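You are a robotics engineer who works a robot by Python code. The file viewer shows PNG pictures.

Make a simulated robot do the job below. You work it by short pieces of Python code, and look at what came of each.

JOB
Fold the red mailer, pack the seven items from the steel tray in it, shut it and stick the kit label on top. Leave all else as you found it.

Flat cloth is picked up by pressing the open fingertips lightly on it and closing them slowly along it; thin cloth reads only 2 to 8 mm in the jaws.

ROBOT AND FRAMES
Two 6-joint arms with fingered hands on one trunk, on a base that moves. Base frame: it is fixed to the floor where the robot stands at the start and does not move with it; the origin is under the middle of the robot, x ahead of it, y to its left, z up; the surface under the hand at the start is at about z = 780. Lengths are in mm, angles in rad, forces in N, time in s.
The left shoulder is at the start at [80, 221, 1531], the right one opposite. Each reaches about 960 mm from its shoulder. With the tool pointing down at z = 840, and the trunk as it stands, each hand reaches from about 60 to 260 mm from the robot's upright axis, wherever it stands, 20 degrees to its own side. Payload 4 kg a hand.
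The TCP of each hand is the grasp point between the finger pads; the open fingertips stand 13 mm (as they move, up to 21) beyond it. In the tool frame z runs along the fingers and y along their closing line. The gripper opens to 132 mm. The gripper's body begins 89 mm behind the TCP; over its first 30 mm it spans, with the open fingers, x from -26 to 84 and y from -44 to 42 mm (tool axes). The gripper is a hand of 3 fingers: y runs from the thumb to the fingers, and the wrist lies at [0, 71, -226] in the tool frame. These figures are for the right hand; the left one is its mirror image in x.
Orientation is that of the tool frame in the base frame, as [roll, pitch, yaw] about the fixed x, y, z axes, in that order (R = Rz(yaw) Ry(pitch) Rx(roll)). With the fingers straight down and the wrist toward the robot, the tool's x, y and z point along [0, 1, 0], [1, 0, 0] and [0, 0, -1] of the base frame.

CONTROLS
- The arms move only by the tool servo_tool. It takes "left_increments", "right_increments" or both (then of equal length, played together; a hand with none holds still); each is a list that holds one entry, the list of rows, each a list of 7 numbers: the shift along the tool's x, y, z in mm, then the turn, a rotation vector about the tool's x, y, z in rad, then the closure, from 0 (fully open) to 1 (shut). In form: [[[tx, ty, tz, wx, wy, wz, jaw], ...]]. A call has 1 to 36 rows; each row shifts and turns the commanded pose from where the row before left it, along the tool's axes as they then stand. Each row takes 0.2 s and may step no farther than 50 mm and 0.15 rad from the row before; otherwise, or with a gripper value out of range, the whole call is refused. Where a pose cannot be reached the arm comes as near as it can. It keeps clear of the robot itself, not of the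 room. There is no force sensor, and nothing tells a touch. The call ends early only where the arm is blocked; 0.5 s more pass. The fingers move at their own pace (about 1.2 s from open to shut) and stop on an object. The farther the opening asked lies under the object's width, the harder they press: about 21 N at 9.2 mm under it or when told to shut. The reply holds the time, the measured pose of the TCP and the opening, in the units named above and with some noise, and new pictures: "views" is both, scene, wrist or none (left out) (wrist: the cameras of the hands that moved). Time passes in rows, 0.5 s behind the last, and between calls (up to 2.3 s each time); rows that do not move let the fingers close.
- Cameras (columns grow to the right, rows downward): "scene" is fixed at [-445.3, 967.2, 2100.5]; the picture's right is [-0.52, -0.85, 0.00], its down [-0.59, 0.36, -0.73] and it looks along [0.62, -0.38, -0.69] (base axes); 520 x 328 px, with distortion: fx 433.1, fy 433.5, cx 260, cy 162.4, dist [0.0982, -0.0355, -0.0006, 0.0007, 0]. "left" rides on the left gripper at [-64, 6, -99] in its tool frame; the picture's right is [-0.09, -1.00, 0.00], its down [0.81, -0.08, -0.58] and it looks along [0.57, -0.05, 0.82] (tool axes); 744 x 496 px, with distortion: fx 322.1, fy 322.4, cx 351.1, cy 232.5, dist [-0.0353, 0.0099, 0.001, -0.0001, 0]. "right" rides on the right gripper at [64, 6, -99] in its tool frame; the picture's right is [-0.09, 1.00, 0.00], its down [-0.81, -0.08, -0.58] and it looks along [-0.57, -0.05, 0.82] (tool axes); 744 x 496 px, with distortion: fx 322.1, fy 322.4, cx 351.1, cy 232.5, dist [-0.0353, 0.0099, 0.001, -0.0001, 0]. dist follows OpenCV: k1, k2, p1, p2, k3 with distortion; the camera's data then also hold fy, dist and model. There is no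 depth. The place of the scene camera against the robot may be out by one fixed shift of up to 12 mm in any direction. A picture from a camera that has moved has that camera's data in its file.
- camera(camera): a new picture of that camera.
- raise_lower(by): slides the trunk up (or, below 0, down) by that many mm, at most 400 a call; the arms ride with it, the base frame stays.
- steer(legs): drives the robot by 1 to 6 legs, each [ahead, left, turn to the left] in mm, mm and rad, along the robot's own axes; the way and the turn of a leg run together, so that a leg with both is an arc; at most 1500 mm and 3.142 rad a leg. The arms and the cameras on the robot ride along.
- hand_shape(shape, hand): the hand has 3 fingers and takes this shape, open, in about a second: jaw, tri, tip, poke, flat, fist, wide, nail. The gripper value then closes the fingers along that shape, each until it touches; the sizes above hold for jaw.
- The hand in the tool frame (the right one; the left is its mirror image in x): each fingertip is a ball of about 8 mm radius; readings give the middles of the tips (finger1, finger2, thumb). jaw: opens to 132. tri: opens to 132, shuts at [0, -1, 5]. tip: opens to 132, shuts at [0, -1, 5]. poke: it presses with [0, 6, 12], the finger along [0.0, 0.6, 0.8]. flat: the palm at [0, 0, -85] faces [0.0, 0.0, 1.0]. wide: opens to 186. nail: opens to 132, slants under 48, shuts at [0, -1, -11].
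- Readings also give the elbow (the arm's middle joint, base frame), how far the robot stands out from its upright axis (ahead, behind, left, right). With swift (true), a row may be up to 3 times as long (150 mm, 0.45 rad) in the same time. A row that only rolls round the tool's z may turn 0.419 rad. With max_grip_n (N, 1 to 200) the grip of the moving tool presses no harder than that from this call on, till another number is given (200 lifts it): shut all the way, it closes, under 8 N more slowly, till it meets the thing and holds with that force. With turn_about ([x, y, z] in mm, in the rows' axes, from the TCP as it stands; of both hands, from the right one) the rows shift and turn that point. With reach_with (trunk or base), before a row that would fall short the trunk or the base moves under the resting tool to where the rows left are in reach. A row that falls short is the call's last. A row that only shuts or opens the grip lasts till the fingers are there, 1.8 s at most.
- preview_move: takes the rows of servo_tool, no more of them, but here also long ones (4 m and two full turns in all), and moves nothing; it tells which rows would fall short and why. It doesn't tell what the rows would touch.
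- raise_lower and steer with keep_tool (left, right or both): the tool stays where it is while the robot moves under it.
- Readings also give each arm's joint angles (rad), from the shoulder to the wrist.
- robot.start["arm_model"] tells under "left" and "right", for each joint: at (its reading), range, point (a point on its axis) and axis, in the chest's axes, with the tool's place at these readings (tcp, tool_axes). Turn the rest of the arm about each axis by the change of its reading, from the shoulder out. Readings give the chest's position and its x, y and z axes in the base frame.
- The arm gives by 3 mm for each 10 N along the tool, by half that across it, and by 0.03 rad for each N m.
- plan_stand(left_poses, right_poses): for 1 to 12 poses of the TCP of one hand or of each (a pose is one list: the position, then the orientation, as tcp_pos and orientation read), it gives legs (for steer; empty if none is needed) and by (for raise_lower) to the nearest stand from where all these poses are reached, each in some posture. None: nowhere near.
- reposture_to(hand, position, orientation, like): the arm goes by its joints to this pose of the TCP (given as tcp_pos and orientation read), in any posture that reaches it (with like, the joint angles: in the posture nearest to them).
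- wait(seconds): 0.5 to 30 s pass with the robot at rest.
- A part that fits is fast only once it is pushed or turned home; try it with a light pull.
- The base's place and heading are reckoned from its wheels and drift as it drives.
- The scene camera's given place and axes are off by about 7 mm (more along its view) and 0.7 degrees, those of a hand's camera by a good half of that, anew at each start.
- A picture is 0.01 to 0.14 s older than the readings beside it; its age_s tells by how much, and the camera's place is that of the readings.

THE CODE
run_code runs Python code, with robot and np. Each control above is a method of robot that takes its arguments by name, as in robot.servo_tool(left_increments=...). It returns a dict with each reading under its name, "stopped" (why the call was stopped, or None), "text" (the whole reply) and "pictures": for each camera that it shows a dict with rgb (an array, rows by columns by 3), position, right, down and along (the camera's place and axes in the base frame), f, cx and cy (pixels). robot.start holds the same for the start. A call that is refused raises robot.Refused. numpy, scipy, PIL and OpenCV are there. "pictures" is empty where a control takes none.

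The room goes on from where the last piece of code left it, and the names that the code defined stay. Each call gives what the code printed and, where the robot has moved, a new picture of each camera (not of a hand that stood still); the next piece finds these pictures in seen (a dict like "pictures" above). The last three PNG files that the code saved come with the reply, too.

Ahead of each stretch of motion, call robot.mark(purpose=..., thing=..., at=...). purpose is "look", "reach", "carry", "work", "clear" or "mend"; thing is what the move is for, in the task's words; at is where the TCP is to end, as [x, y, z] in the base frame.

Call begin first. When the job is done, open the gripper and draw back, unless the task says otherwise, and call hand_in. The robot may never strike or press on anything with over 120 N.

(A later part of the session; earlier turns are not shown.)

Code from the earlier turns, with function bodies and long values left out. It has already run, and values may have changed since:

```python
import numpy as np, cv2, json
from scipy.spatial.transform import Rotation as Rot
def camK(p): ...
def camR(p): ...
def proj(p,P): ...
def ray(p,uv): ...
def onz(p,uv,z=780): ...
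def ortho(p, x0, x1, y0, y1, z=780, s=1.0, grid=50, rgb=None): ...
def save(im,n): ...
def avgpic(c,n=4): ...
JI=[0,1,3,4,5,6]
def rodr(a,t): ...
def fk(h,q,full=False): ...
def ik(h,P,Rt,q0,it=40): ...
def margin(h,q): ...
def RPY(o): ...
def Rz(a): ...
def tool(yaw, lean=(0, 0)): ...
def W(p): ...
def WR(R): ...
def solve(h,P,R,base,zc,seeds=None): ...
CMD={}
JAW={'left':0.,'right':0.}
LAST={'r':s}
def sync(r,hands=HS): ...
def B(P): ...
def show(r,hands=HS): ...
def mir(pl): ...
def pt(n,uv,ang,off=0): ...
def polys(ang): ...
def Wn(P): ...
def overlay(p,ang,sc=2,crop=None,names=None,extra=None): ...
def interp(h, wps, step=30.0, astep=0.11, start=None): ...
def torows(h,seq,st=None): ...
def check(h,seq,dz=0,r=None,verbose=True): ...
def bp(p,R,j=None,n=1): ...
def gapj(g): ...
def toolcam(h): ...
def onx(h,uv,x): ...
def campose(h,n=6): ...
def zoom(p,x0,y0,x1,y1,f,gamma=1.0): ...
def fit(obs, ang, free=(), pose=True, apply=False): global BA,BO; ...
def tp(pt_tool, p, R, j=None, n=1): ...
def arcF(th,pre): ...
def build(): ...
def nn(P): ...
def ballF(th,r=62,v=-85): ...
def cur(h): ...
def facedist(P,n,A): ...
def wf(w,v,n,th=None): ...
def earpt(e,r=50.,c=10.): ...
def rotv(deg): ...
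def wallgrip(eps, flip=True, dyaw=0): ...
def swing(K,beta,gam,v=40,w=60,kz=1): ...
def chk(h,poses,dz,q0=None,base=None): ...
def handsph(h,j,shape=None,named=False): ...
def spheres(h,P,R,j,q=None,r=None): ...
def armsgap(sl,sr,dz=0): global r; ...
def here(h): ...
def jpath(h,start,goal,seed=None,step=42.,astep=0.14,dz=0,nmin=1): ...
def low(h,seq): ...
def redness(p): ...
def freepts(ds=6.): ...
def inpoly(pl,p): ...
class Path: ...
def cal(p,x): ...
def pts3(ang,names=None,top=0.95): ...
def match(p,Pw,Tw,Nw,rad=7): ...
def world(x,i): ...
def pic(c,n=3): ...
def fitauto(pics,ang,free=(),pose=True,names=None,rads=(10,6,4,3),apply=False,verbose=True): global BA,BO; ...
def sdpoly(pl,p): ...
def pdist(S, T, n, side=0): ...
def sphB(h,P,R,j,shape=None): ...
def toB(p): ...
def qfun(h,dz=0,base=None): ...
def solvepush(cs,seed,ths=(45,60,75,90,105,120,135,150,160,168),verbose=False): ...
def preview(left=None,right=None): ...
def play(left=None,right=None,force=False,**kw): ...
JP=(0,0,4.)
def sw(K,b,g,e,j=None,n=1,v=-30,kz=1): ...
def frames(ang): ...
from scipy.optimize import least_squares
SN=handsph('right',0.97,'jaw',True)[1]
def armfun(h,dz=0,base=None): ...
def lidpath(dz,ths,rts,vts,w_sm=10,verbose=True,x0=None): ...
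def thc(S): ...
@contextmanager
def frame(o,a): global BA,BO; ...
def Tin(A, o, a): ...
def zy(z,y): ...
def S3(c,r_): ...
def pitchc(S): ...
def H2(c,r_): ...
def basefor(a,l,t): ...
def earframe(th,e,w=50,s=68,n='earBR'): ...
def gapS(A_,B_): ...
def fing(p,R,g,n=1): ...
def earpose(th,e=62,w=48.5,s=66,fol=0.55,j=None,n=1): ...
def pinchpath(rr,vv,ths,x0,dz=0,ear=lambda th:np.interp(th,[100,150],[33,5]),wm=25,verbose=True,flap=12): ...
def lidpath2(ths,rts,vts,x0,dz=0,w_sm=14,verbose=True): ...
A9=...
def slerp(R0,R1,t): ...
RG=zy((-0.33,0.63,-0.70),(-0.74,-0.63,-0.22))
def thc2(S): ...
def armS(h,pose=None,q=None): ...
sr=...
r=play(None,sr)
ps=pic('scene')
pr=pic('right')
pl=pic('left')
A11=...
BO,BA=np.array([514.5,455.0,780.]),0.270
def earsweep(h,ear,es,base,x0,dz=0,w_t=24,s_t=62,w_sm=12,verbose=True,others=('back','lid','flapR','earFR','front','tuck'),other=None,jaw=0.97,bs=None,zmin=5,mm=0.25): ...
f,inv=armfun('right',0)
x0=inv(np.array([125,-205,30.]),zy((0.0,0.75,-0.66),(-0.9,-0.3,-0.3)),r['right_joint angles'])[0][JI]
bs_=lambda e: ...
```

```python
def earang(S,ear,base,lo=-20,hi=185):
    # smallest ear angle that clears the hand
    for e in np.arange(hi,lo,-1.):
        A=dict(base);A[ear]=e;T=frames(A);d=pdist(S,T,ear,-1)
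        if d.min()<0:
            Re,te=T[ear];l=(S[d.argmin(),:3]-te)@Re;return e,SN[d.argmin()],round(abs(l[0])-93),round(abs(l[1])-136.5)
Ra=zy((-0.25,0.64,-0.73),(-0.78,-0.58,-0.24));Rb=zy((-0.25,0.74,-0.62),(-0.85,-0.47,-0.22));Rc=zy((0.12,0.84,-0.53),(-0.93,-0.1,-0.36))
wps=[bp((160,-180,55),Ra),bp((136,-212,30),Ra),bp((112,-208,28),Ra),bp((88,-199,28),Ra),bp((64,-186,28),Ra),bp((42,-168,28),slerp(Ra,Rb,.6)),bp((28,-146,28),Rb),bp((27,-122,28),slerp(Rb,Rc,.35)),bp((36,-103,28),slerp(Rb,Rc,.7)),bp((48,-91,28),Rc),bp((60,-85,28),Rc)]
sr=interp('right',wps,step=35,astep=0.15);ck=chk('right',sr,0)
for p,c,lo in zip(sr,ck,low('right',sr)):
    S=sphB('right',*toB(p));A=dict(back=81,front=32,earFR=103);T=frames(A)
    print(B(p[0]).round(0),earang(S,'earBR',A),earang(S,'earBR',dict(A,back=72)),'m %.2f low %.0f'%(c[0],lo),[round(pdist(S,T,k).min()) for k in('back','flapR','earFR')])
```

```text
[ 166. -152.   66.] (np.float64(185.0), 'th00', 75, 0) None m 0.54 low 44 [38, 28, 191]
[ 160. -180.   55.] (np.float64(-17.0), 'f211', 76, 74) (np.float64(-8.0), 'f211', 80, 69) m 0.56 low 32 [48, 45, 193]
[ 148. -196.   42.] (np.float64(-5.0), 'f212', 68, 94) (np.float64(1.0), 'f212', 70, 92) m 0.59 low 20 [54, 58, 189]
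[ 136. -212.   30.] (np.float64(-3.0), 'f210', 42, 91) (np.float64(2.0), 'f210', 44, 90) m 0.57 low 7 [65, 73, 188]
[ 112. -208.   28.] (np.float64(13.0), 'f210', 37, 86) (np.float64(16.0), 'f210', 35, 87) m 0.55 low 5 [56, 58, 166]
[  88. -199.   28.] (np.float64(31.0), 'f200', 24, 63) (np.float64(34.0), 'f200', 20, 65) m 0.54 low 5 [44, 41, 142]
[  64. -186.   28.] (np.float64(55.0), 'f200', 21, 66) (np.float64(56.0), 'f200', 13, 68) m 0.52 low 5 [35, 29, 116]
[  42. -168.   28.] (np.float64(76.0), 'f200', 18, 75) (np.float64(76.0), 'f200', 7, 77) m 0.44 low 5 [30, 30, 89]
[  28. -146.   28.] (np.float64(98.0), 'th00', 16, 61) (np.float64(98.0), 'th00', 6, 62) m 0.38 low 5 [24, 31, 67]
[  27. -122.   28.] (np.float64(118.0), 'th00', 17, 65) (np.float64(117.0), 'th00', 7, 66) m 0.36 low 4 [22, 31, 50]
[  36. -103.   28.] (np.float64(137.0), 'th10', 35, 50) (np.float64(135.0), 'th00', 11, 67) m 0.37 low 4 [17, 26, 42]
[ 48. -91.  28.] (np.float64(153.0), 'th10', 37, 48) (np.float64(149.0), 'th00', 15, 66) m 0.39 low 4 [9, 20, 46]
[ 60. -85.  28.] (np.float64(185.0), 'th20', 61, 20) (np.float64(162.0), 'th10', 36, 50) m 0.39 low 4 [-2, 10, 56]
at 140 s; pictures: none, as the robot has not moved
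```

```python
wps[-1]=bp((57,-87,29),Rc)
RD=tool(-172,(8,14))
sr=interp('right',wps+[bp((57,-87,29),Rc,None,4),bp((40,-100,30),slerp(Rb,Rc,.8)),bp((26,-128,32),slerp(Rb,Rc,.6)),bp((18,-165,42),slerp(Rb,Rc,.6)),bp((0,-190,85),slerp(Rc,RD,.4)),bp((-30,-175,135),RD)],step=35,astep=0.15)
T=frames(dict(back=81,front=32,earFR=103,earBR=82));print([round(min(pdist(sphB('right',*toB(p)),T,k).min() for k in('earFR','flapR','earBR'))) for p in sr[-9:]])
robot.mark(purpose='work',thing='right back ear of the red mailer',at=W((57,-87,29)).tolist())
r=play(None,sr)
ps=pic('scene');pr=pic('right');pl=pic('left')
with frame(BO,BA):
    A12=fitauto([ps,pr,pl],dict(A11,back=78,earBR=82,flapR=0,flapL=0),free=('back','lid','front','earFR','earBR'),apply=True,rads=(14,8,4,3));o12,a12=BO.copy(),BA
    save(overlay(ps,A12,3),'s.png');save(overlay(pr,A12,2),'r.png')
```

```text
[-10, 1, 9, 17, 28, 30, 37, 47, 59]
right rows 28 min margin -0.30 at 27 end -0.30 q [-0.14 -0.17  0.    2.39  0.14 -1.34  3.  ]
Traceback (most recent call last):
  File "code98", line 6, in <module>
    r=play(None,sr)
  File "code53", line 13, in play
    if m.min()<0.03 and not force: raise RuntimeError('reach: '+h+str(m.round(2)))
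                                   ^^^^^^^^^^^^^^^^^^^^^^^^^^^^^^^^^^^^^^^^^^^^^^^
RuntimeError: reach: right[ 0.54  0.56  0.59  0.57  0.55  0.54  0.52  0.44  0.38  0.36  0.37  0.39  0.38  0.38  0.38  0.38  0.38  0.37  0.37  0.37  0.37  0.28  0.2   0.11 -0.   -0.12 -0.22 -0.3 ]
at 140 s; pictures: none, as the robot has not moved
```

```python
RD=tool(-138,(6,16))
sr=interp('right',wps+[bp((57,-87,29),Rc,None,4),bp((40,-100,30),slerp(Rb,Rc,.8)),bp((26,-128,32),slerp(Rb,Rc,.6)),bp((18,-165,42),slerp(Rb,Rc,.6)),bp((0,-190,85),slerp(Rc,RD,.5)),bp((-30,-175,135),RD)],step=35,astep=0.15)
robot.mark(purpose='work',thing='right back ear of the red mailer',at=W((57,-87,29)).tolist())
r=play(None,sr)
ps=pic('scene');pr=pic('right');pl=pic('left')
with frame(BO,BA):
    A12=fitauto([ps,pr,pl],dict(A11,back=78,earBR=82,flapR=0,flapL=0),free=('back','lid','front','earFR','earBR'),apply=True,rads=(14,8,4,3));o12,a12=BO.copy(),BA
    save(overlay(ps,A12,3),'s.png');save(overlay(pr,A12,2),'r.png')
```

```text
right rows 27 min margin 0.25 at 26 end 0.25 q [ 0.03 -0.13  0.    2.32  0.67 -1.45  2.65]
t 146.5 stopped None chest [72.0, 263.5, 1321.0] base [69.0, 266.4, 0.303]
right box [ -29.3 -176.2  134.1] err [ 0.7 -1.2 -0.9] rerr [0.    0.004 0.002] gap 2.2 marg [1.84 1.01 0.24 2.2  0.56 0.35]
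   tips tool [[13.0, 9.8, 5.0], [-11.6, 9.8, 6.8], [-0.2, -11.2, 3.3]] box [[-27.1, -190.4, 125.0], [-43.6, -172.1, 126.7], [-20.9, -168.0, 133.9]]
fit BO [510.7 454.2 780. ] BA 0.2550 {'back': 68.8, 'lid': 0.2, 'front': 36.3, 'earFR': 102.4, 'earBR': 83.3} n [238, 120, 39] med 0.37
at 146 s; pictures: scene, right, s.png, r.png
```

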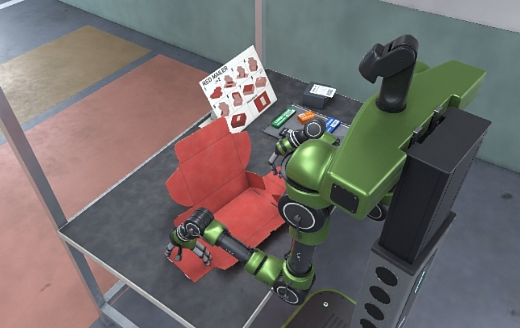

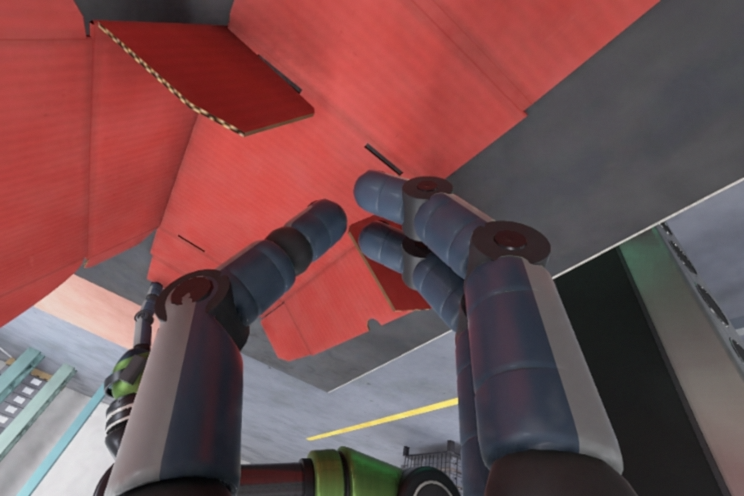

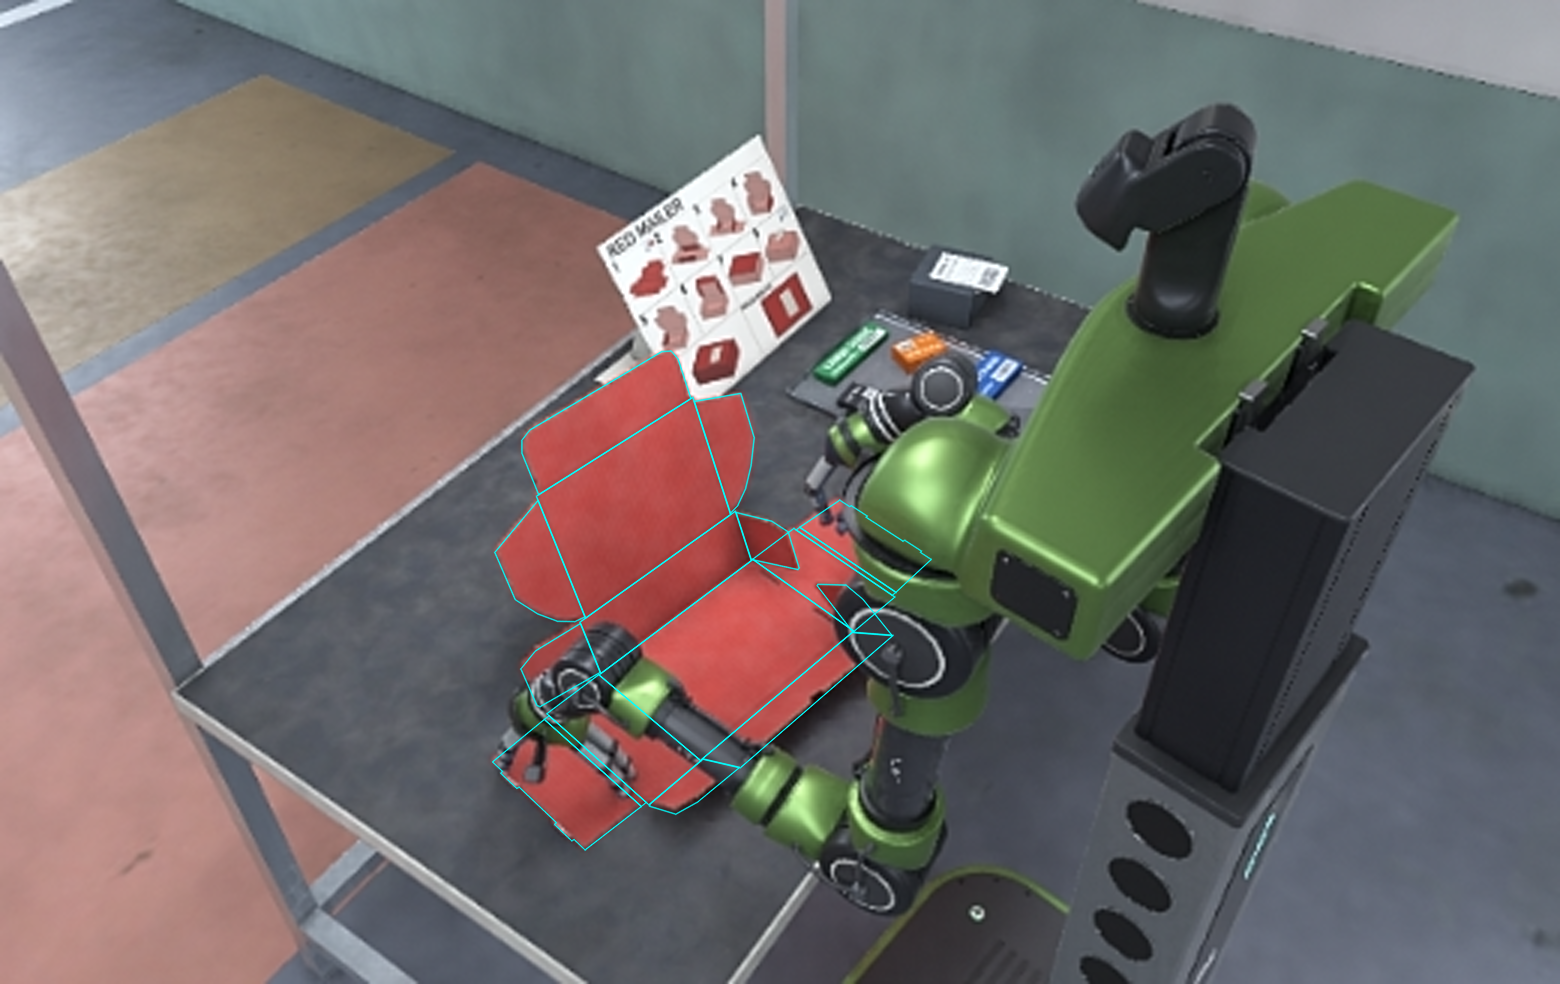

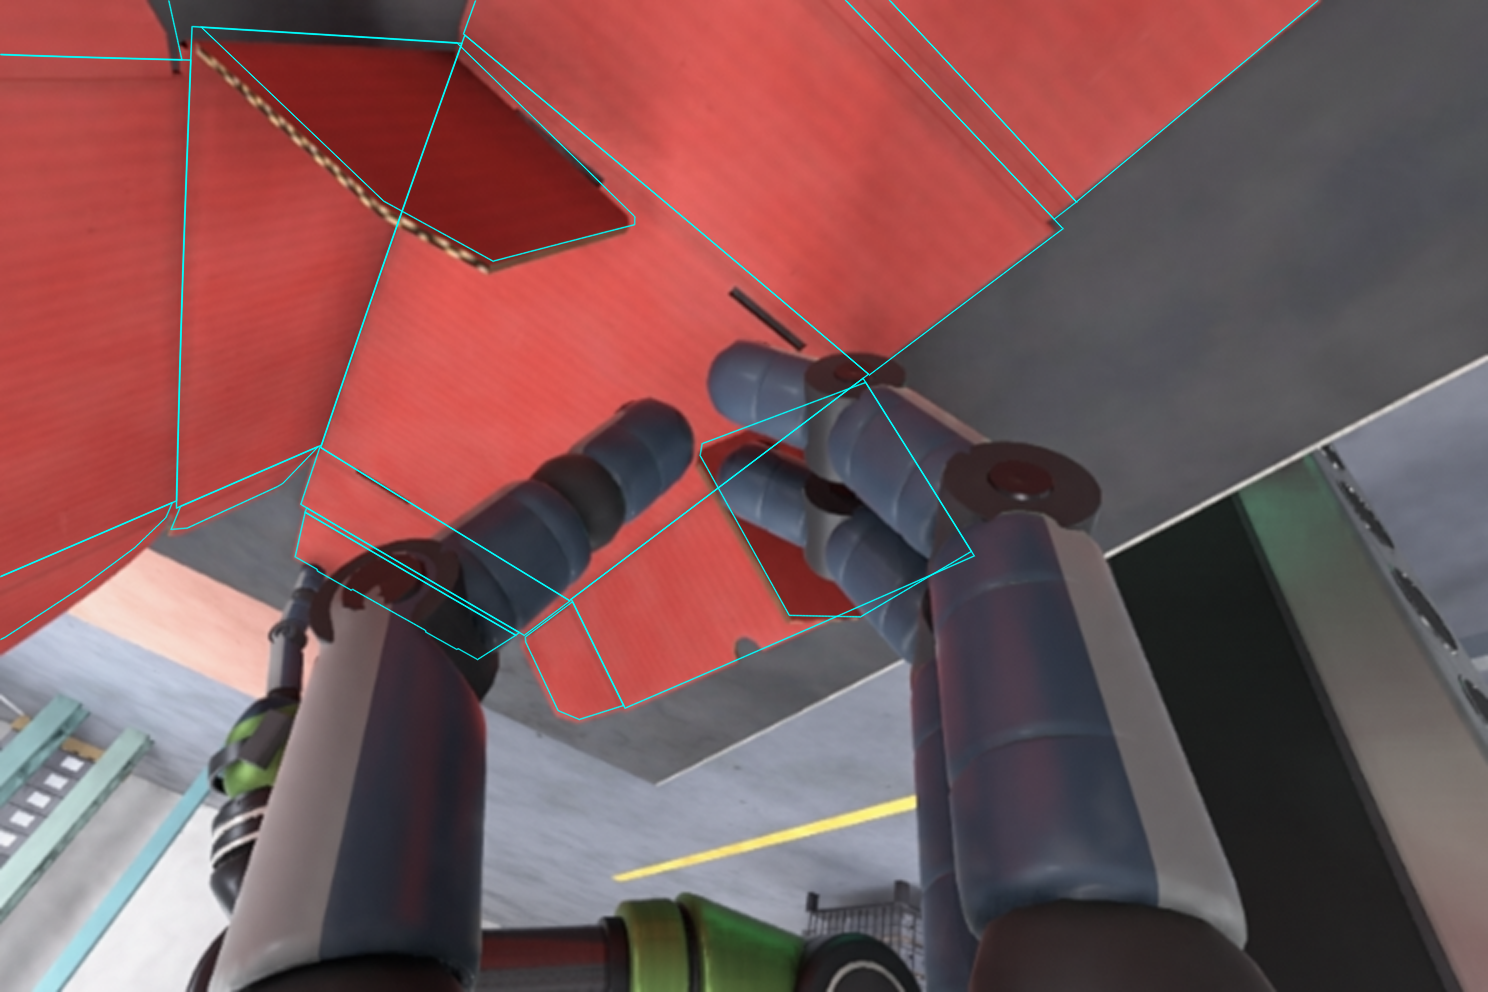

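```python
BO,BA=np.array([512.0,454.6,780.]),0.260
def earsweep(h,ear,es,base,x0,dz=0,w_t=24,s_t=62,w_sm=12,verbose=True,others=('back','lid','flapR','earFR','front','tuck'),other=None,jaw=0.97,bs=None,zmin=5,mm=0.25,side=-1):
    f,inv=armfun(h,dz,bs);prev=x0;out=[];sg=-1 if ear[-1]=='R' else 1;su=1 if ear[3]=='B' else -1
    for e in es:
        A=dict(base(e) if callable(base) else base);A[ear]=e;T=frames(A);Re,te=T[ear]
        def res(x):
            P,R,q,FA=f(x);S=sphB(h,P,R,jaw,'jaw');SA=np.r_[S,FA];m=margin(h,q);m[2]=min(m[2],q[3]-0.35)
            lt=(S[[0,9,18],:3]-te)@Re;g=side*lt[:,2]-9.5;wt=np.exp(-(g-g.min())/3);wt/=wt.sum();l=wt@lt
            o=[[g.min()*0.7,(su*l[0]-93-w_t)*0.3,(sg*l[1]-136.5-s_t)*0.35],np.minimum(0,pdist(SA,T,ear,side))*1.5]
            o+=[np.minimum(0,pdist(SA,T,n)-7) for n in others]
            if other is not None: o.append(np.minimum(0,gapS(SA,other).min(1)-20))
            o+=[np.minimum(0,S[:,2]-S[:,3]-zmin),np.minimum(0,m-mm)*100,[min(0,q[1]+0.4)*100],(x-prev)*w_sm]
            return np.concatenate(o)
        so=least_squares(res,prev,max_nfev=60);prev=so.x;P,R,q,FA=f(prev);S=sphB(h,P,R,jaw,'jaw');d=pdist(S,T,ear,side);l=(S[d.argmin(),:3]-te)@Re
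        if verbose: print(e,P.round(0),'z',R[:,2].round(2),'y',R[:,1].round(2),SN[d.argmin()],'w %.0f s %.0f d %.0f'%(su*l[0]-93,sg*l[1]-136.5,d.min()),'cost %.0f'%so.cost,'q',prev.round(2))
        out.append((e,P,R,q))
    return out
r=LAST['r'];f,inv=armfun('right',0)
x0=inv(np.array([-75,-105,75.]),tool(-135,(15,5)),r['right_joint angles'])[0][JI]
OE=earsweep('right','earFR',[103,85,65,45,32],dict(back=80,front=35,earBR=84),x0,w_t=25,s_t=68,others=('front','earBR','flapR'),side=1,w_sm=25)
for P in((49,-140,118),(49,-140,103),(21,-140,82)):
    P=np.array(P,float);q,e=inv(P,RD,r['right_joint angles']);S=sphB('right',P,RD,0.97);T=frames(dict(back=69 if P[2]>90 else 88,earBR=84))
    print(q.round(2),S[[0,9,18],:3].round(0).tolist(),[round(pdist(S,T,k).min()) for k in('lid','flapR','earBR')])
```

```text
103 [-96. -83.  92.] z [ 0.26 -0.01 -0.97] y [-0.55 -0.82 -0.14] f111 w 75 s 85 d -2 cost 100 q [-0.61 -0.3   2.36  0.08 -1.21  2.76]
85 [ -84. -108.   83.] z [ 0.25 -0.18 -0.95] y [-0.59 -0.81 -0.01] f111 w 64 s 84 d -2 cost 44 q [-0.63 -0.25  2.31 -0.06 -1.31  2.75]
65 [ -77. -139.   73.] z [ 0.22 -0.28 -0.94] y [-0.64 -0.76  0.08] f112 w 65 s 89 d -0 cost 6 q [-0.59 -0.24  2.28 -0.12 -1.35  2.74]
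45 [ -75. -170.   66.] z [ 0.19 -0.34 -0.92] y [-0.69 -0.71  0.12] f200 w 29 s 59 d 0 cost 2 q [-0.53 -0.26  2.27 -0.15 -1.36  2.73]
32 [ -76. -185.   60.] z [ 0.17 -0.37 -0.91] y [-0.71 -0.69  0.14] f200 w 26 s 65 d 0 cost 0 q [-0.5  -0.27  2.26 -0.17 -1.36  2.73]
[-0.07  0.04  0.    2.07  0.6  -1.34  2.68] [[50.0, -153.0, 108.0], [34.0, -136.0, 111.0], [57.0, -132.0, 115.0]] [63, 63, 8]
[-0.07  0.03  0.    2.05  0.61 -1.3   2.66] [[50.0, -153.0, 93.0], [34.0, -136.0, 96.0], [57.0, -132.0, 100.0]] [58, 58, 0]
[-0.08 -0.07  0.    2.08  0.61 -1.25  2.63] [[22.0, -153.0, 72.0], [6.0, -136.0, 75.0], [29.0, -132.0, 79.0]] [38, 31, 0]
at 146 s; pictures: none, as the robot has not moved
```

```python
RT=tool(-102,(12,6));G=45
def thumb(p,R,g,n=1): return tp((0,-8.5-g/2,4),p,R,gapj(g),n)
def frp(e,w=28,s=66,fr=34): return pt('earFR',(-93-w,-136.5-s),dict(front=fr,earFR=e),9.5)
wps=[bp((20,-148,130),RD),bp((49,-140,120),RD),bp((49,-140,104),RD,None,1),bp((40,-140,96),RD),bp((30,-140,88),RD),bp((21,-140,81),RD,None,2),bp((33,-140,95),RD,None,2),bp((30,-140,122),RD),
 thumb(frp(112)+[8,0,58],RT,G),thumb(frp(112),RT,G,2)]+[thumb(frp(e),RT,G) for e in(95,76,57,38,20)]+[thumb(frp(17),RT,G,2),thumb(frp(40),RT,G),thumb(frp(68),RT,G),thumb(frp(92),RT,G),thumb(frp(95)+[10,0,55],RT,G)]
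sr=interp('right',wps,step=32,astep=0.15)
T=frames(dict(back=80,front=34,earFR=103,earBR=84))
print(len(sr),[round(pdist(sphB('right',*toB(p)),T,'earFR').min()) for p in sr],[round(pdist(sphB('right',*toB(p)),T,'earBR').min()) for p in sr],[round(pdist(sphB('right',*toB(p)),T,'front').min()) for p in sr])
robot.mark(purpose='work',thing='right ears of the red mailer',at=sr[-1][0].tolist())
r=play(None,sr)
ps=pic('scene');pr=pic('right');pl=pic('left')
with frame(BO,BA):
    A13=fitauto([ps,pr,pl],dict(A12,back=78,earBR=84,earFR=85,front=33),free=('back','lid','front','earFR','earBR'),apply=True,rads=(16,8,4,3));o13,a13=BO.copy(),BA
    save(overlay(ps,A13,3),'s.png');save(overlay(pr,A13,2),'r.png')
```

```text
31 [63, 68, 83, 76, 65, 54, 49, 45, 52, 59, 69, 49, 36, 29, 24, 13, 5, 6, -12, 9, 28, 43, 51, 52, 52, 41, 29, 17, -9, -4, 15] [43, 32, 17, 4, 0, 0, -1, -1, -1, 0, 20, 24, 35, 52, 70, 89, 87, 86, 85, 81, 85, 95, 107, 107, 108, 94, 87, 82, 84, 84, 88] [138, 148, 160, 149, 137, 124, 119, 113, 122, 131, 148, 129, 113, 99, 86, 76, 51, 28, 46, 51, 52, 53, 54, 54, 55, 53, 50, 52, 49, 67, 88]
right rows 31 min margin 0.16 at 30 end 0.16 q [-0.13 -0.22  0.    2.41  0.7  -1.62  2.14]
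t 153.3 stopped None chest [71.9, 263.6, 1321.0] base [69.0, 266.4, 0.303]
right box [ -76.8 -153.3  122.8] err [-0.1 -1.5 -2.1] rerr [-0.003  0.002  0.004] gap 43.6 marg [1.74 0.92 0.15 2.16 0.38 0.87]
   tips tool [[12.3, 29.7, 4.8], [-11.4, 30.0, 5.2], [-0.2, -32.2, 4.9]] box [[-69.6, -184.3, 116.1], [-92.3, -179.5, 111.4], [-69.9, -121.5, 122.6]]
fit BO [509.9 454.2 780. ] BA 0.2518 {'back': 78.5, 'lid': 2.1, 'front': 34.1, 'earFR': 85.0, 'earBR': 82.0} n [227, 46, 40] med 0.33
at 153 s; pictures: scene, right, s.png, r.png
```

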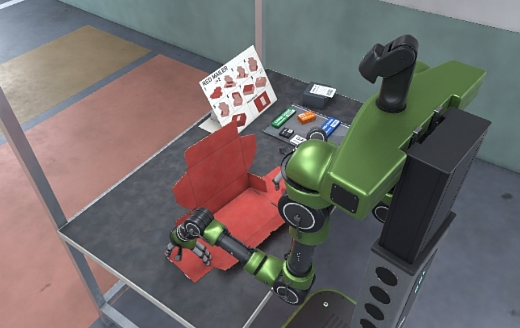

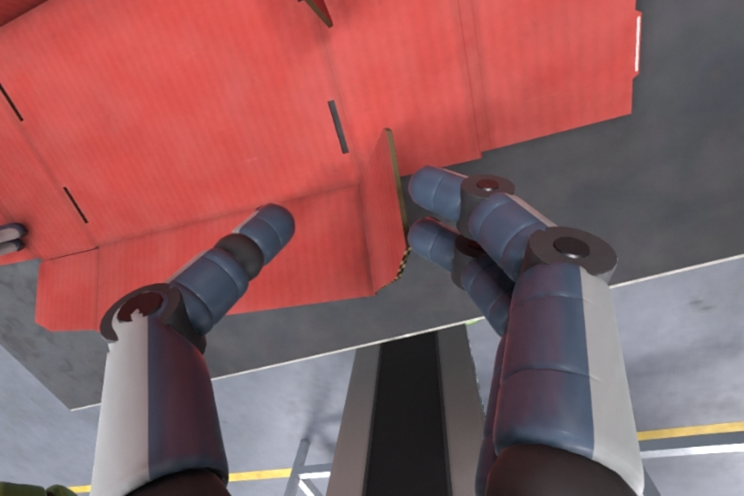

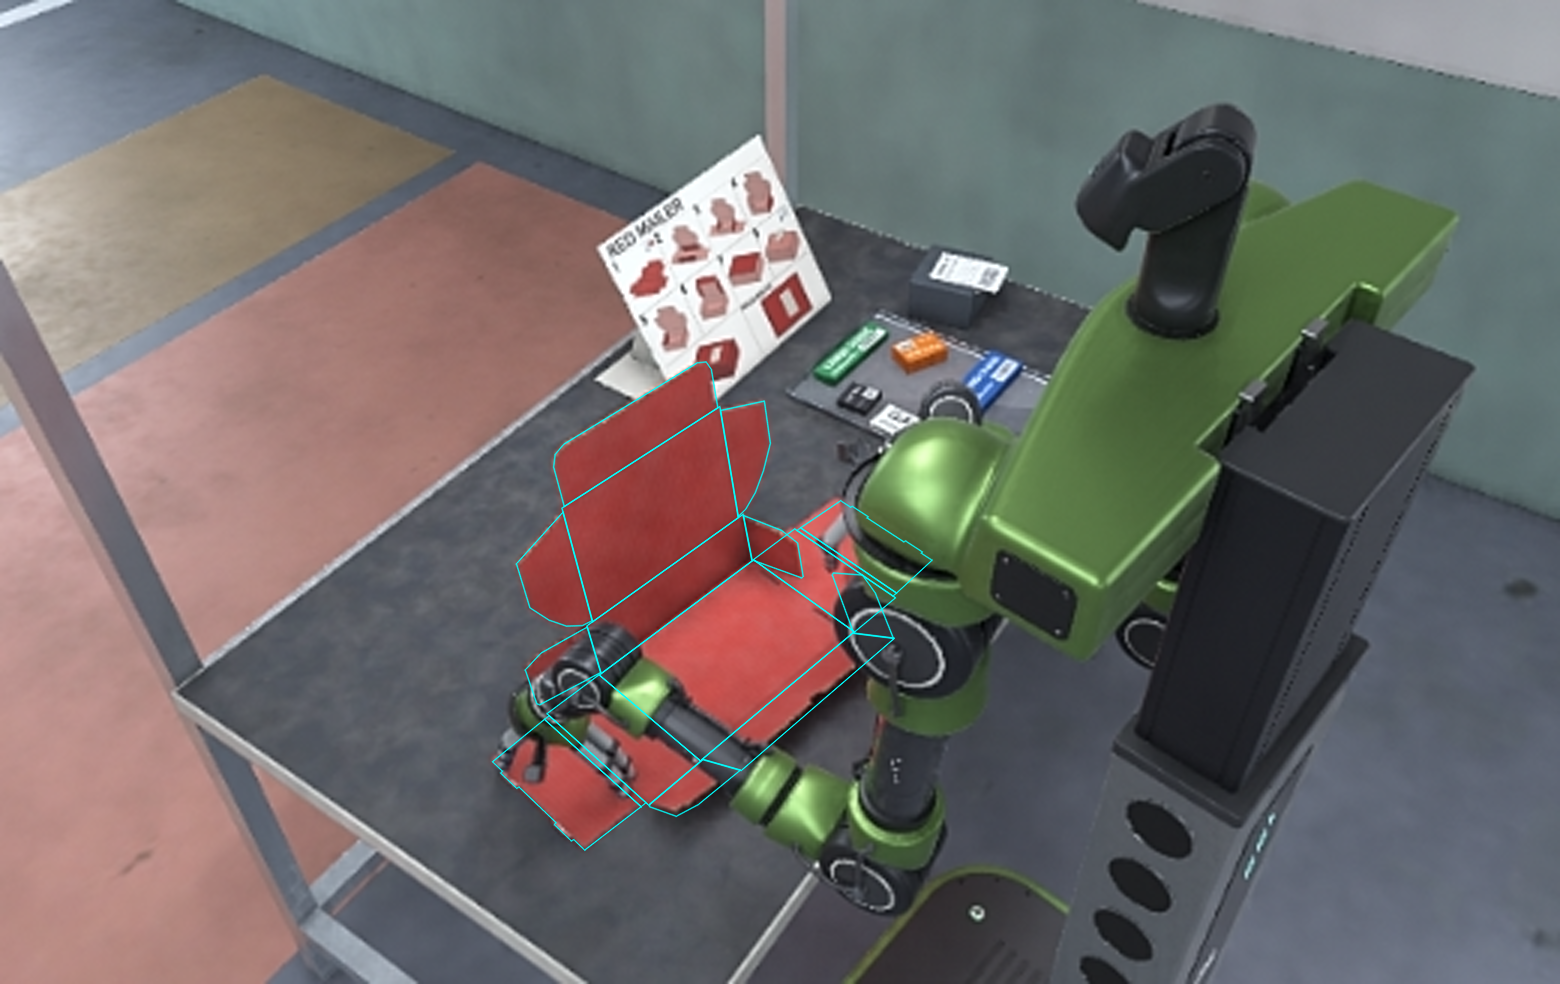

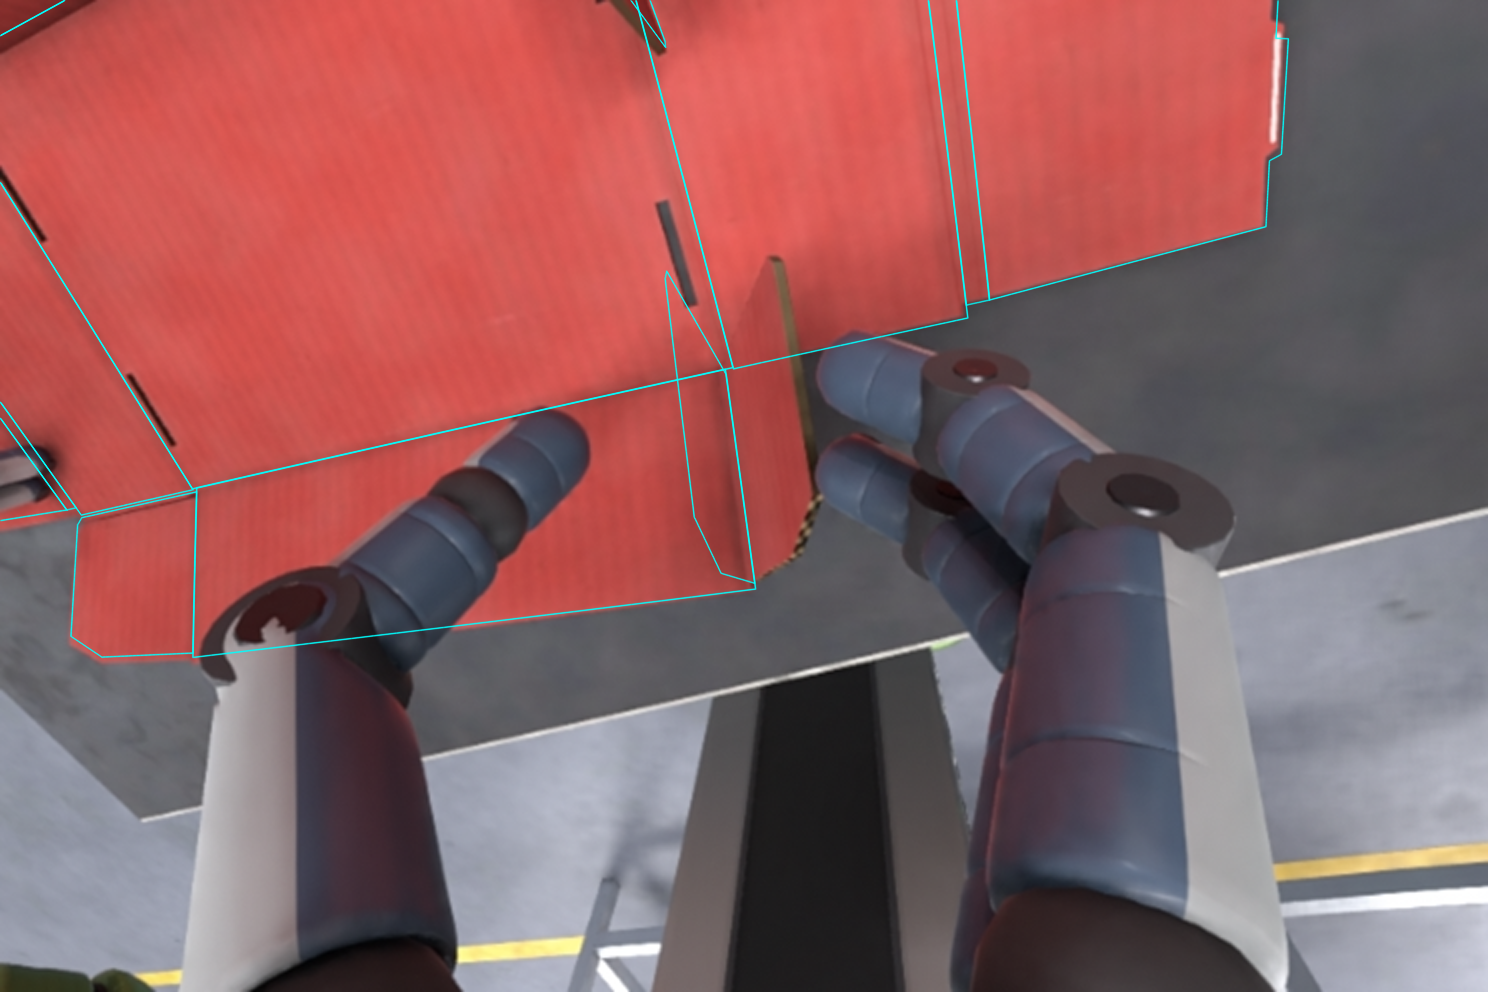

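```python
with frame(o13,a13):
    A13=fitauto([ps,pr,pl],dict(A13,earFR=67),free=('back','lid','front','earFR','earBR'),apply=True,rads=(8,4,3));o13,a13=BO.copy(),BA
BO,BA=o13.copy(),a13
def rollA(psi,side='R',**kw):
    phi=min(psi,90);rest=max(0,psi-90);return dict({'out'+side:phi,'strip'+side:rest/2,'in'+side:rest/2},**kw)
def inpt(psi,d,u,c=9.5,side='R',**kw):
    sg=-1 if side=='R' else 1
    return pt('in'+side,(u,sg*(230.5+d)),rollA(psi,side,**kw),-c)
def RY(lv,lu,side='R'):
    # closing line across the side wall, fingers outside; lv leans the tips toward the box's middle, lu forward
    sg=1 if side=='R' else -1
    y=np.array([0,-sg*np.cos(np.radians(lv)),-np.sin(np.radians(lv))]);z0=np.array([0,sg*np.sin(np.radians(lv)),-np.cos(np.radians(lv))])
    return zy(z0*np.cos(np.radians(lu))+np.array([np.sin(np.radians(lu)),0,0]),y)
def rollwps(u=-8,lu=22,side='R'):
    w=[]
    for psi,lv,g,d,uu in((12,50,42,58,-50),(28,49,46,57,-42),(45,48,50,55,-32),(60,47,53,54,-22),(75,46,55,53,-14),(90,45,55,52,u),(112,45,50,50,u),(132,44,38,49,u),(150,36,16,48,u),(166,20,4,47,u),(180,2,4,47,u)):
        w.append((psi,fing(inpt(psi,d,uu,side=side),RY(lv,lu,side),g)))
    for psi,lv,g,d in((183,-9,8,66),(184,-11,38,66),(186,-10,68,66),(196,2,66,65),(212,4,56,64),(230,3,41,63),(247,1,24,62),(260,0,11,62)):
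        w.append((psi,thumb(inpt(psi,d,u,side=side),RY(lv,lu,side),g)))
    return w
r=LAST['r']
for dz in(60,110,160):
  for lu in(15,30):
    w=rollwps(lu=lu);sq=[(p[0],p[1],p[2]) for _,p in w];ck=chk('right',sq,dz,q0=[0.5,-0.1,0,1.7,1.5,-1.7,1.2])
    print(dz,lu,[(round(c[0],2),c[1]) for c in ck])
for dz in(60,110,160):
    f,inv=armfun('left',dz);q=[-0.7,-0.3,0,2.1,-0.4,-1.3,-2.4]
    for P,eps in(((-160,15,40),72),((-137,15,31),72),((-107,15,52),97),((-90,15,98),111),((-93,15,54),112)):
        q,e=inv(np.array(P,float),wallgrip(eps),q);print(dz,P,eps,'e %.3f'%e,q.round(2),margin('left',q).min().round(2))
```

```text
fit BO [509.9 454.1 780. ] BA 0.2520 {'back': 78.5, 'lid': 2.1, 'front': 34.8, 'earFR': 67.1, 'earBR': 82.0} n [228, 72, 39] med 0.33
60 15 [(np.float64(0.02), 4), (np.float64(0.08), 4), (np.float64(0.16), 4), (np.float64(0.26), 4), (np.float64(0.38), 4), (np.float64(0.49), 4), (np.float64(0.55), 4), (np.float64(0.59), 4), (np.float64(0.59), 2), (np.float64(0.54), 2), (np.float64(0.54), 2), (np.float64(0.49), 4), (np.float64(0.46), 4), (np.float64(0.45), 4), (np.float64(0.56), 2), (np.float64(0.61), 2), (np.float64(0.65), 2), (np.float64(0.67), 4), (np.float64(0.68), 4)]
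60 30 [(np.float64(0.15), 4), (np.float64(0.21), 4), (np.float64(0.32), 4), (np.float64(0.45), 4), (np.float64(0.52), 2), (np.float64(0.49), 2), (np.float64(0.5), 2), (np.float64(0.53), 2), (np.float64(0.51), 2), (np.float64(0.46), 2), (np.float64(0.47), 2), (np.float64(0.5), 2), (np.float64(0.48), 2), (np.float64(0.46), 2), (np.float64(0.49), 2), (np.float64(0.55), 2), (np.float64(0.59), 2), (np.float64(0.61), 2), (np.float64(0.63), 2)]
110 15 [(np.float64(0.04), 4), (np.float64(0.08), 4), (np.float64(0.17), 4), (np.float64(0.27), 4), (np.float64(0.38), 4), (np.float64(0.5), 4), (np.float64(0.56), 4), (np.float64(0.61), 4), (np.float64(0.66), 4), (np.float64(0.66), 2), (np.float64(0.67), 2), (np.float64(0.63), 4), (np.float64(0.6), 4), (np.float64(0.59), 4), (np.float64(0.69), 2), (np.float64(0.75), 4), (np.float64(0.78), 4), (np.float64(0.79), 4), (np.float64(0.79), 4)]
110 30 [(np.float64(0.15), 4), (np.float64(0.21), 4), (np.float64(0.32), 4), (np.float64(0.45), 4), (np.float64(0.59), 4), (np.float64(0.64), 2), (np.float64(0.65), 2), (np.float64(0.67), 2), (np.float64(0.66), 2), (np.float64(0.6), 2), (np.float64(0.6), 2), (np.float64(0.62), 2), (np.float64(0.6), 2), (np.float64(0.58), 2), (np.float64(0.63), 2), (np.float64(0.69), 2), (np.float64(0.74), 2), (np.float64(0.77), 2), (np.float64(0.78), 2)]
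160 15 [(np.float64(0.07), 4), (np.float64(0.1), 4), (np.float64(0.17), 4), (np.float64(0.27), 4), (np.float64(0.39), 4), (np.float64(0.51), 4), (np.float64(0.57), 4), (np.float64(0.62), 4), (np.float64(0.7), 4), (np.float64(0.8), 4), (np.float64(0.8), 2), (np.float64(0.77), 4), (np.float64(0.73), 4), (np.float64(0.73), 4), (np.float64(0.82), 4), (np.float64(0.86), 4), (np.float64(0.89), 4), (np.float64(0.9), 4), (np.float64(0.91), 4)]
160 30 [(np.float64(0.16), 4), (np.float64(0.21), 4), (np.float64(0.32), 4), (np.float64(0.44), 4), (np.float64(0.59), 4), (np.float64(0.74), 4), (np.float64(0.81), 2), (np.float64(0.84), 2), (np.float64(0.82), 2), (np.float64(0.76), 2), (np.float64(0.75), 2), (np.float64(0.77), 2), (np.float64(0.75), 2), (np.float64(0.73), 2), (np.float64(0.79), 2), (np.float64(0.86), 2), (np.float64(0.91), 1), (np.float64(0.92), 1), (np.float64(0.92), 1)]
60 (-160, 15, 40) 72 e 0.000 [-0.94 -0.56  0.    2.15 -0.88 -1.02 -2.  ] 0.41
60 (-137, 15, 31) 72 e 0.000 [-0.84 -0.52  0.    2.1  -0.84 -0.94 -2.07] 0.46
60 (-107, 15, 52) 97 e 0.000 [-0.53 -0.23  0.    2.07 -0.26 -1.33 -2.66] 0.34
60 (-90, 15, 98) 111 e 0.000 [-0.44 -0.02  0.    2.01 -0.12 -1.69 -2.79] 0.21
60 (-93, 15, 54) 112 e 0.000 [-0.44 -0.04  0.    1.91 -0.11 -1.58 -2.77] 0.23
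110 (-160, 15, 40) 72 e 0.000 [-0.94 -0.54  0.    1.99 -0.95 -0.93 -1.86] 0.57
110 (-137, 15, 31) 72 e 0.000 [-0.84 -0.5   0.    1.94 -0.92 -0.85 -1.93] 0.62
110 (-107, 15, 52) 97 e 0.000 [-0.53 -0.24  0.    1.94 -0.27 -1.19 -2.62] 0.38
110 (-90, 15, 98) 111 e 0.000 [-0.44 -0.05  0.    1.9  -0.12 -1.54 -2.77] 0.23
110 (-93, 15, 54) 112 e 0.000 [-0.44 -0.06  0.    1.78 -0.11 -1.43 -2.76] 0.24
160 (-160, 15, 40) 72 e 0.000 [-0.94 -0.5   0.    1.82 -1.04 -0.86 -1.72] 0.65
160 (-137, 15, 31) 72 e 0.000 [-0.85 -0.46  0.    1.77 -1.03 -0.78 -1.77] 0.7
160 (-107, 15, 52) 97 e 0.000 [-0.53 -0.24  0.    1.79 -0.29 -1.05 -2.58] 0.42
160 (-90, 15, 98) 111 e 0.000 [-0.44 -0.06  0.    1.77 -0.12 -1.4  -2.75] 0.25
160 (-93, 15, 54) 112 e 0.000 [-0.44 -0.06  0.    1.63 -0.12 -1.29 -2.74] 0.26
at 153 s; pictures: none, as the robot has not moved
```

```python
robot.mark(purpose='reach',thing='front wall of the red mailer',at=W((-129,15,41)).tolist())
c0=np.array(LAST['r']['chest position']);Lc=CMD['left'];Rc_=CMD['right']
r=robot.raise_lower(by=70,keep_tool='right');sync(r);show(r)
RE=zy(RY(42,24)[:,2],Rz(np.radians(-8))@RY(42,24)[:,1])
def wpt(w,th,v=15,n=0): return pt('front',(-93-w,v),dict(front=th),n)
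pp=wpt(50,44)
sl=interp('left',[bp((-70,150,100),slerp(cur('left')[1],wallgrip(72),0.5),gapj(95)),tp(JP,pp+[-17,0,52],wallgrip(72),gapj(62)),tp(JP,pp+[-3,0,2],wallgrip(72),gapj(60),2),tp(JP,pp,wallgrip(72),1.0,4)],step=36,astep=0.14)
sr=interp('right',[bp((-70,-230,125),slerp(cur('right')[1],RE,0.35),gapj(44)),bp((-62,-345,62),RE,gapj(42))],step=32)
T=frames(A13)
print([round(min(pdist(sphB('left',*toB(p)),T,k).min() for k in('front','earFL','flapL'))) for p in sl],[round(pdist(sphB('right',*toB(p)),T,'earFR').min()) for p in sr],armsgap(sl,sr).round(0),low('left',sl).round(0),low('right',sr).round(0))
check('left',sl);check('right',sr);print(preview(sl,sr))
```

```text
t 155.0 stopped None chest [73.0, 264.8, 1389.8] base [69.0, 266.4, 0.303]
left box [ -0.3 264.4  70.4] err [0. 0. 0.] rerr [0. 0. 0.] gap 131.5 marg [1.66 1.1  0.64 2.71 0.75 0.21]
   tips tool [[-11.5, 74.3, 5.5], [12.3, 74.2, 5.0], [-0.6, -74.3, 3.9]] box [[-68.6, 232.5, 68.7], [-55.3, 212.9, 70.6], [61.1, 305.5, 62.0]]
right box [ -71.4 -152.7  121.8] err [0. 0. 0.] rerr [0. 0. 0.] gap 43.6 marg [1.74 0.84 0.31 2.16 0.56 1.02]
   tips tool [[12.3, 29.7, 4.8], [-11.4, 30.0, 5.2], [-0.2, -32.2, 4.9]] box [[-63.9, -183.6, 115.2], [-86.7, -179.0, 110.5], [-64.8, -120.8, 121.5]]
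[53, 47, 42, 38, 28, 20, 14, 14, 19, 4, 7, 2, -2, -7, -11] [23, 25, 37, 50, 69, 90, 113, 137] [305. 285. 273. 276. 283. 274. 249. 226. 196. 196. 197. 197. 198. 198. 198.] [61. 65. 68. 72. 69. 65. 63. 60. 59. 34.  9. 12. 15. 19. 24.] [94. 93. 92. 78. 64. 50. 36. 22.]
left rows 15 min margin 0.20 at 0 end 0.47 q [-0.82 -0.51  0.    2.09 -0.83 -0.93 -2.09]
right rows 8 min margin 0.00 at 7 end 0.00 q [ 0.88 -0.12  0.    1.6   1.45 -2.01  1.2 ]
(True, 'every row is in reach\nleft fingertips at the last pose, as now bent (base frame): [[311.0, 430.0, 792.0], [317.0, 407.0, 792.0], [450.0, 454.0, 839.0]]\nright fingertips at the last pose, as now bent (base frame): [[551.0, 84.0, 822.0], [528.0, 87.0, 816.0], [533.0, 129.0, 862.0]]')
at 155 s; pictures: scene, left
```

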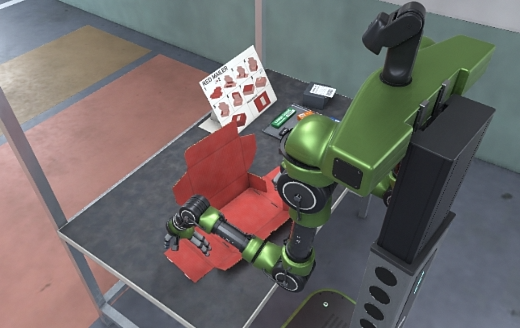

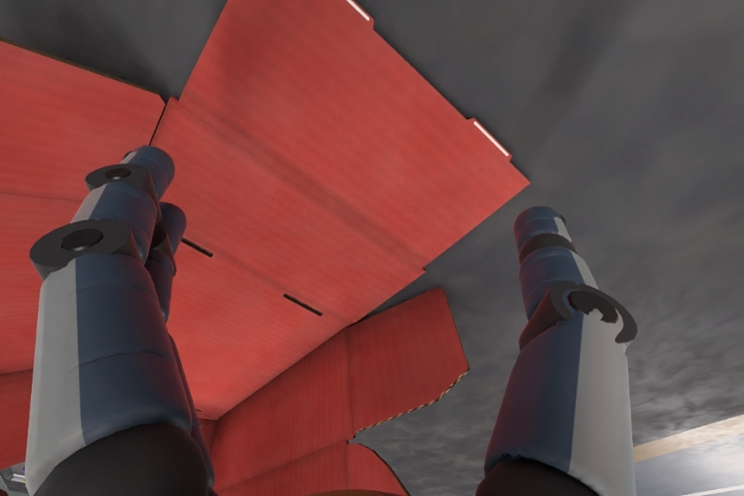

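```python
def tiltA(b,**kw): return dict(pitch=b,**kw)
f,inv=armfun('right',0)
def entry(h,A,side,x0,u_t=-55,dep=20,g=42,dz=0,bs=None,mm=0.22,verbose=True,Rref=None):
    f,inv=armfun(h,dz,bs);T=frames(A);Ri,ti=T['in'+side];sg=-1 if side=='R' else 1
    def res(x):
        P,R,q,FA=f(x);S=sphB(h,P,R,gapj(g),'jaw');m=margin(h,q);m[2]=min(m[2],q[3]-0.3)
        lt=(S[[0,9],:3]-ti)@Ri
        # the same hand 40 mm farther out must be in reach too
        o=[np.maximum(0,sg*lt[:,1]-(311.5-dep))*1.0,[(lt[:,0].mean()-u_t)*0.2],np.minimum(0,pdist(S[:18],T,'in'+side,-1)-1.5)*1.5,np.minimum(0,pdist(S[18:],T,'in'+side,1)-3)*1.5,np.minimum(0,S[:,2]-S[:,3]-3)*2,np.minimum(0,m-mm)*150,(x-x0)*3]
        if Rref is not None: o.append(Rot.from_matrix(R@Rref.T).as_rotvec()*10)
        return np.concatenate(o)
    so=least_squares(res,x0,max_nfev=80);P,R,q,FA=f(so.x);S=sphB(h,P,R,gapj(g),'jaw')
    if verbose: print(P.round(0),'z',R[:,2].round(2),'y',R[:,1].round(2),'cost %.0f'%so.cost,'q',so.x.round(2),'balls',S[[0,9,18],:3].round(0).tolist())
    return P,R,q
x0=inv(np.array([-55,-275,45.]),RY(42,30),[0.6,-0.2,0,1.7,1.4,-1.7,1.1])[0][JI]
for b in(12,15,18):
    for g in(30,45):
        print(b,g,end=' ');P,R,q=entry('right',tiltA(b),'R',x0,g=g,mm=0.26,Rref=RY(45,25))
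        print('   out',inv(P+[0,-40,3],R,q)[0].round(2))
```

```text
12 30 [ -61. -279.   38.] z [ 0.56  0.62 -0.55] y [-0.19 -0.55 -0.82] cost 6 q [ 0.79 -0.28  1.56  1.63 -1.75  1.1 ] balls [[-50.0, -292.0, 16.0], [-69.0, -278.0, 11.0], [-51.0, -260.0, 51.0]]
   out [ 0.9  -0.21  0.    1.51  1.6  -1.85  1.12]
12 45 [ -59. -279.   44.] z [ 0.5   0.68 -0.53] y [-0.26 -0.47 -0.84] cost 9 q [ 0.79 -0.25  1.54  1.66 -1.75  1.24] balls [[-51.0, -292.0, 13.0], [-71.0, -279.0, 11.0], [-45.0, -256.0, 63.0]]
   out [ 0.89 -0.18  0.    1.49  1.63 -1.85  1.27]
15 30 [ -58. -273.   40.] z [ 0.53  0.61 -0.59] y [-0.14 -0.62 -0.77] cost 2 q [ 0.74 -0.28  1.6   1.57 -1.75  1.09] balls [[-45.0, -286.0, 19.0], [-65.0, -275.0, 14.0], [-49.0, -252.0, 52.0]]
   out [ 0.85 -0.21  0.    1.56  1.55 -1.85  1.11]
15 45 [ -60. -274.   45.] z [ 0.53  0.61 -0.59] y [-0.15 -0.62 -0.77] cost 3 q [ 0.75 -0.29  1.63  1.57 -1.75  1.1 ] balls [[-48.0, -291.0, 17.0], [-68.0, -279.0, 11.0], [-49.0, -247.0, 61.0]]
   out [ 0.86 -0.22  0.    1.58  1.55 -1.85  1.12]
18 30 [ -59. -276.   49.] z [ 0.57  0.58 -0.58] y [-0.11 -0.64 -0.76] cost 3 q [ 0.76 -0.31  1.65  1.57 -1.75  1.04] balls [[-46.0, -290.0, 30.0], [-65.0, -278.0, 22.0], [-51.0, -255.0, 61.0]]
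   out [ 0.87 -0.24  0.    1.6   1.55 -1.86  1.06]
18 45 [ -59. -271.   47.] z [ 0.49  0.57 -0.66] y [-0.11 -0.71 -0.7 ] cost 1 q [ 0.71 -0.29  1.7   1.48 -1.75  1.1 ] balls [[-46.0, -291.0, 21.0], [-67.0, -281.0, 14.0], [-50.0, -243.0, 60.0]]
   out [ 0.82 -0.23  0.    1.65  1.47 -1.86  1.11]
at 155 s; pictures: none, as the robot has not moved
```

```python
RE=zy((0.54,0.60,-0.59),(-0.15,-0.62,-0.77))
sr=interp('right',[bp((-70,-225,120),slerp(cur('right')[1],RE,0.45),gapj(42)),bp((-59,-326,50),RE,gapj(36))],step=30)
print(low('right',sr).round(0))
robot.mark(purpose='reach',thing='front wall of the red mailer',at=sl[-1][0].tolist())
r=play(sl,sr,max_grip_n=200)
ps=pic('scene');pr=pic('right');pl=pic('left')
with frame(BO,BA):
    A14=fitauto([ps,pr,pl],dict(A13,front=45),free=('back','lid','front','earFR','earBR'),apply=True,rads=(12,8,4,3));o14,a14=BO.copy(),BA
    save(overlay(pl,A14,2),'l.png');save(overlay(pr,A14,2),'r.png')
```

```text
[92. 90. 87. 85. 70. 55. 40. 26. 12.]
left rows 15 min margin 0.20 at 0 end 0.47 q [-0.82 -0.51  0.    2.09 -0.83 -0.93 -2.09]
right rows 9 min margin 0.13 at 8 end 0.13 q [ 0.89 -0.21  0.    1.57  1.55 -1.88  1.12]
Traceback (most recent call last):
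  File "code105", line 5, in <module>
    r=play(sl,sr,max_grip_n=200)
  File "code53", line 15, in play
    if not ok: raise RuntimeError('preview: '+t)
               ^^^^^^^^^^^^^^^^^^^^^^^^^^^^^^^^^
RuntimeError: preview: right hand would fall short: row 4, 5, 6, 7, 8, 9 (row 4: the arm would meet the robot's body; short by 15.0 mm and 0.07 rad; another posture of the arm reaches the last pose; with reach_with the robot looks for a place from which the rows are in reach)
left fingertips at the last pose, as now bent (base frame): [[311.0, 430.0, 792.0], [317.0, 407.0, 792.0], [450.0, 454.0, 839.0]]
right fingertips at the last pose, as now bent (base frame): [[547.0, 104.0, 808.0], [524.0, 110.0, 802.0], [535.0, 146.0, 853.0]]
at 155 s; pictures: scene
```

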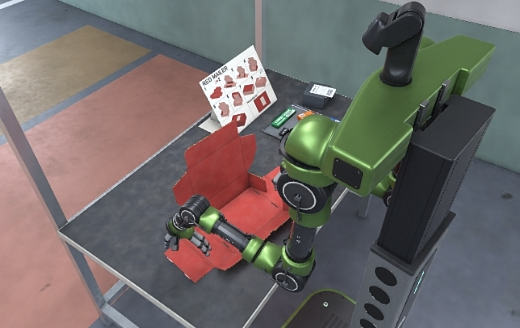

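```python
import re
r=LAST['r'];f,inv=armfun('right',0);qn=np.array(r['right_joint angles'])[JI];print(qn)
def probe(h,qs):
    f,inv=armfun(h,0);P0,R0,_,_=f(np.array(LAST['r'][h+'_joint angles'])[JI]);off=cur(h)[0]-P0
    sq=[(W(f(q)[0]+off),WR(f(q)[1]),JAW[h]) for q in qs]
    t=robot.preview_move(**{h+'_increments':[torows(h,sq)]})['text']
    m=re.search(r'\(row (\d+): ([^;]*)',t)
    return (None,'ok') if t.startswith('every') else (int(m.group(1))-1,m.group(2))
for q0 in(0.0,0.2,0.4,0.6,0.8,1.0):
    a=np.array([q0,0.0,1.9,1.1,-1.6,1.4]);b=a.copy();b[1]=-0.9
    qs=list(np.linspace(qn,a,9)[1:])+list(np.linspace(a,b,28)[1:])
    i,t=probe('right',qs);print(q0,t,None if i is None else qs[i].round(2))
```

```text
[-0.131 -0.311  2.26   0.707 -1.445  1.979]
0.0 ok None
0.2 the arm would meet the robot's body [ 0.2  -0.63  1.9   1.1  -1.6   1.4 ]
0.4 the arm would meet the robot's body [ 0.4  -0.43  1.9   1.1  -1.6   1.4 ]
0.6 the arm would meet the robot's body [ 0.6  -0.43  1.9   1.1  -1.6   1.4 ]
0.8 the arm would meet the robot's body [ 0.8  -0.43  1.9   1.1  -1.6   1.4 ]
1.0 the arm would meet the robot's body [ 1.   -0.47  1.9   1.1  -1.6   1.4 ]
at 155 s; pictures: scene
```

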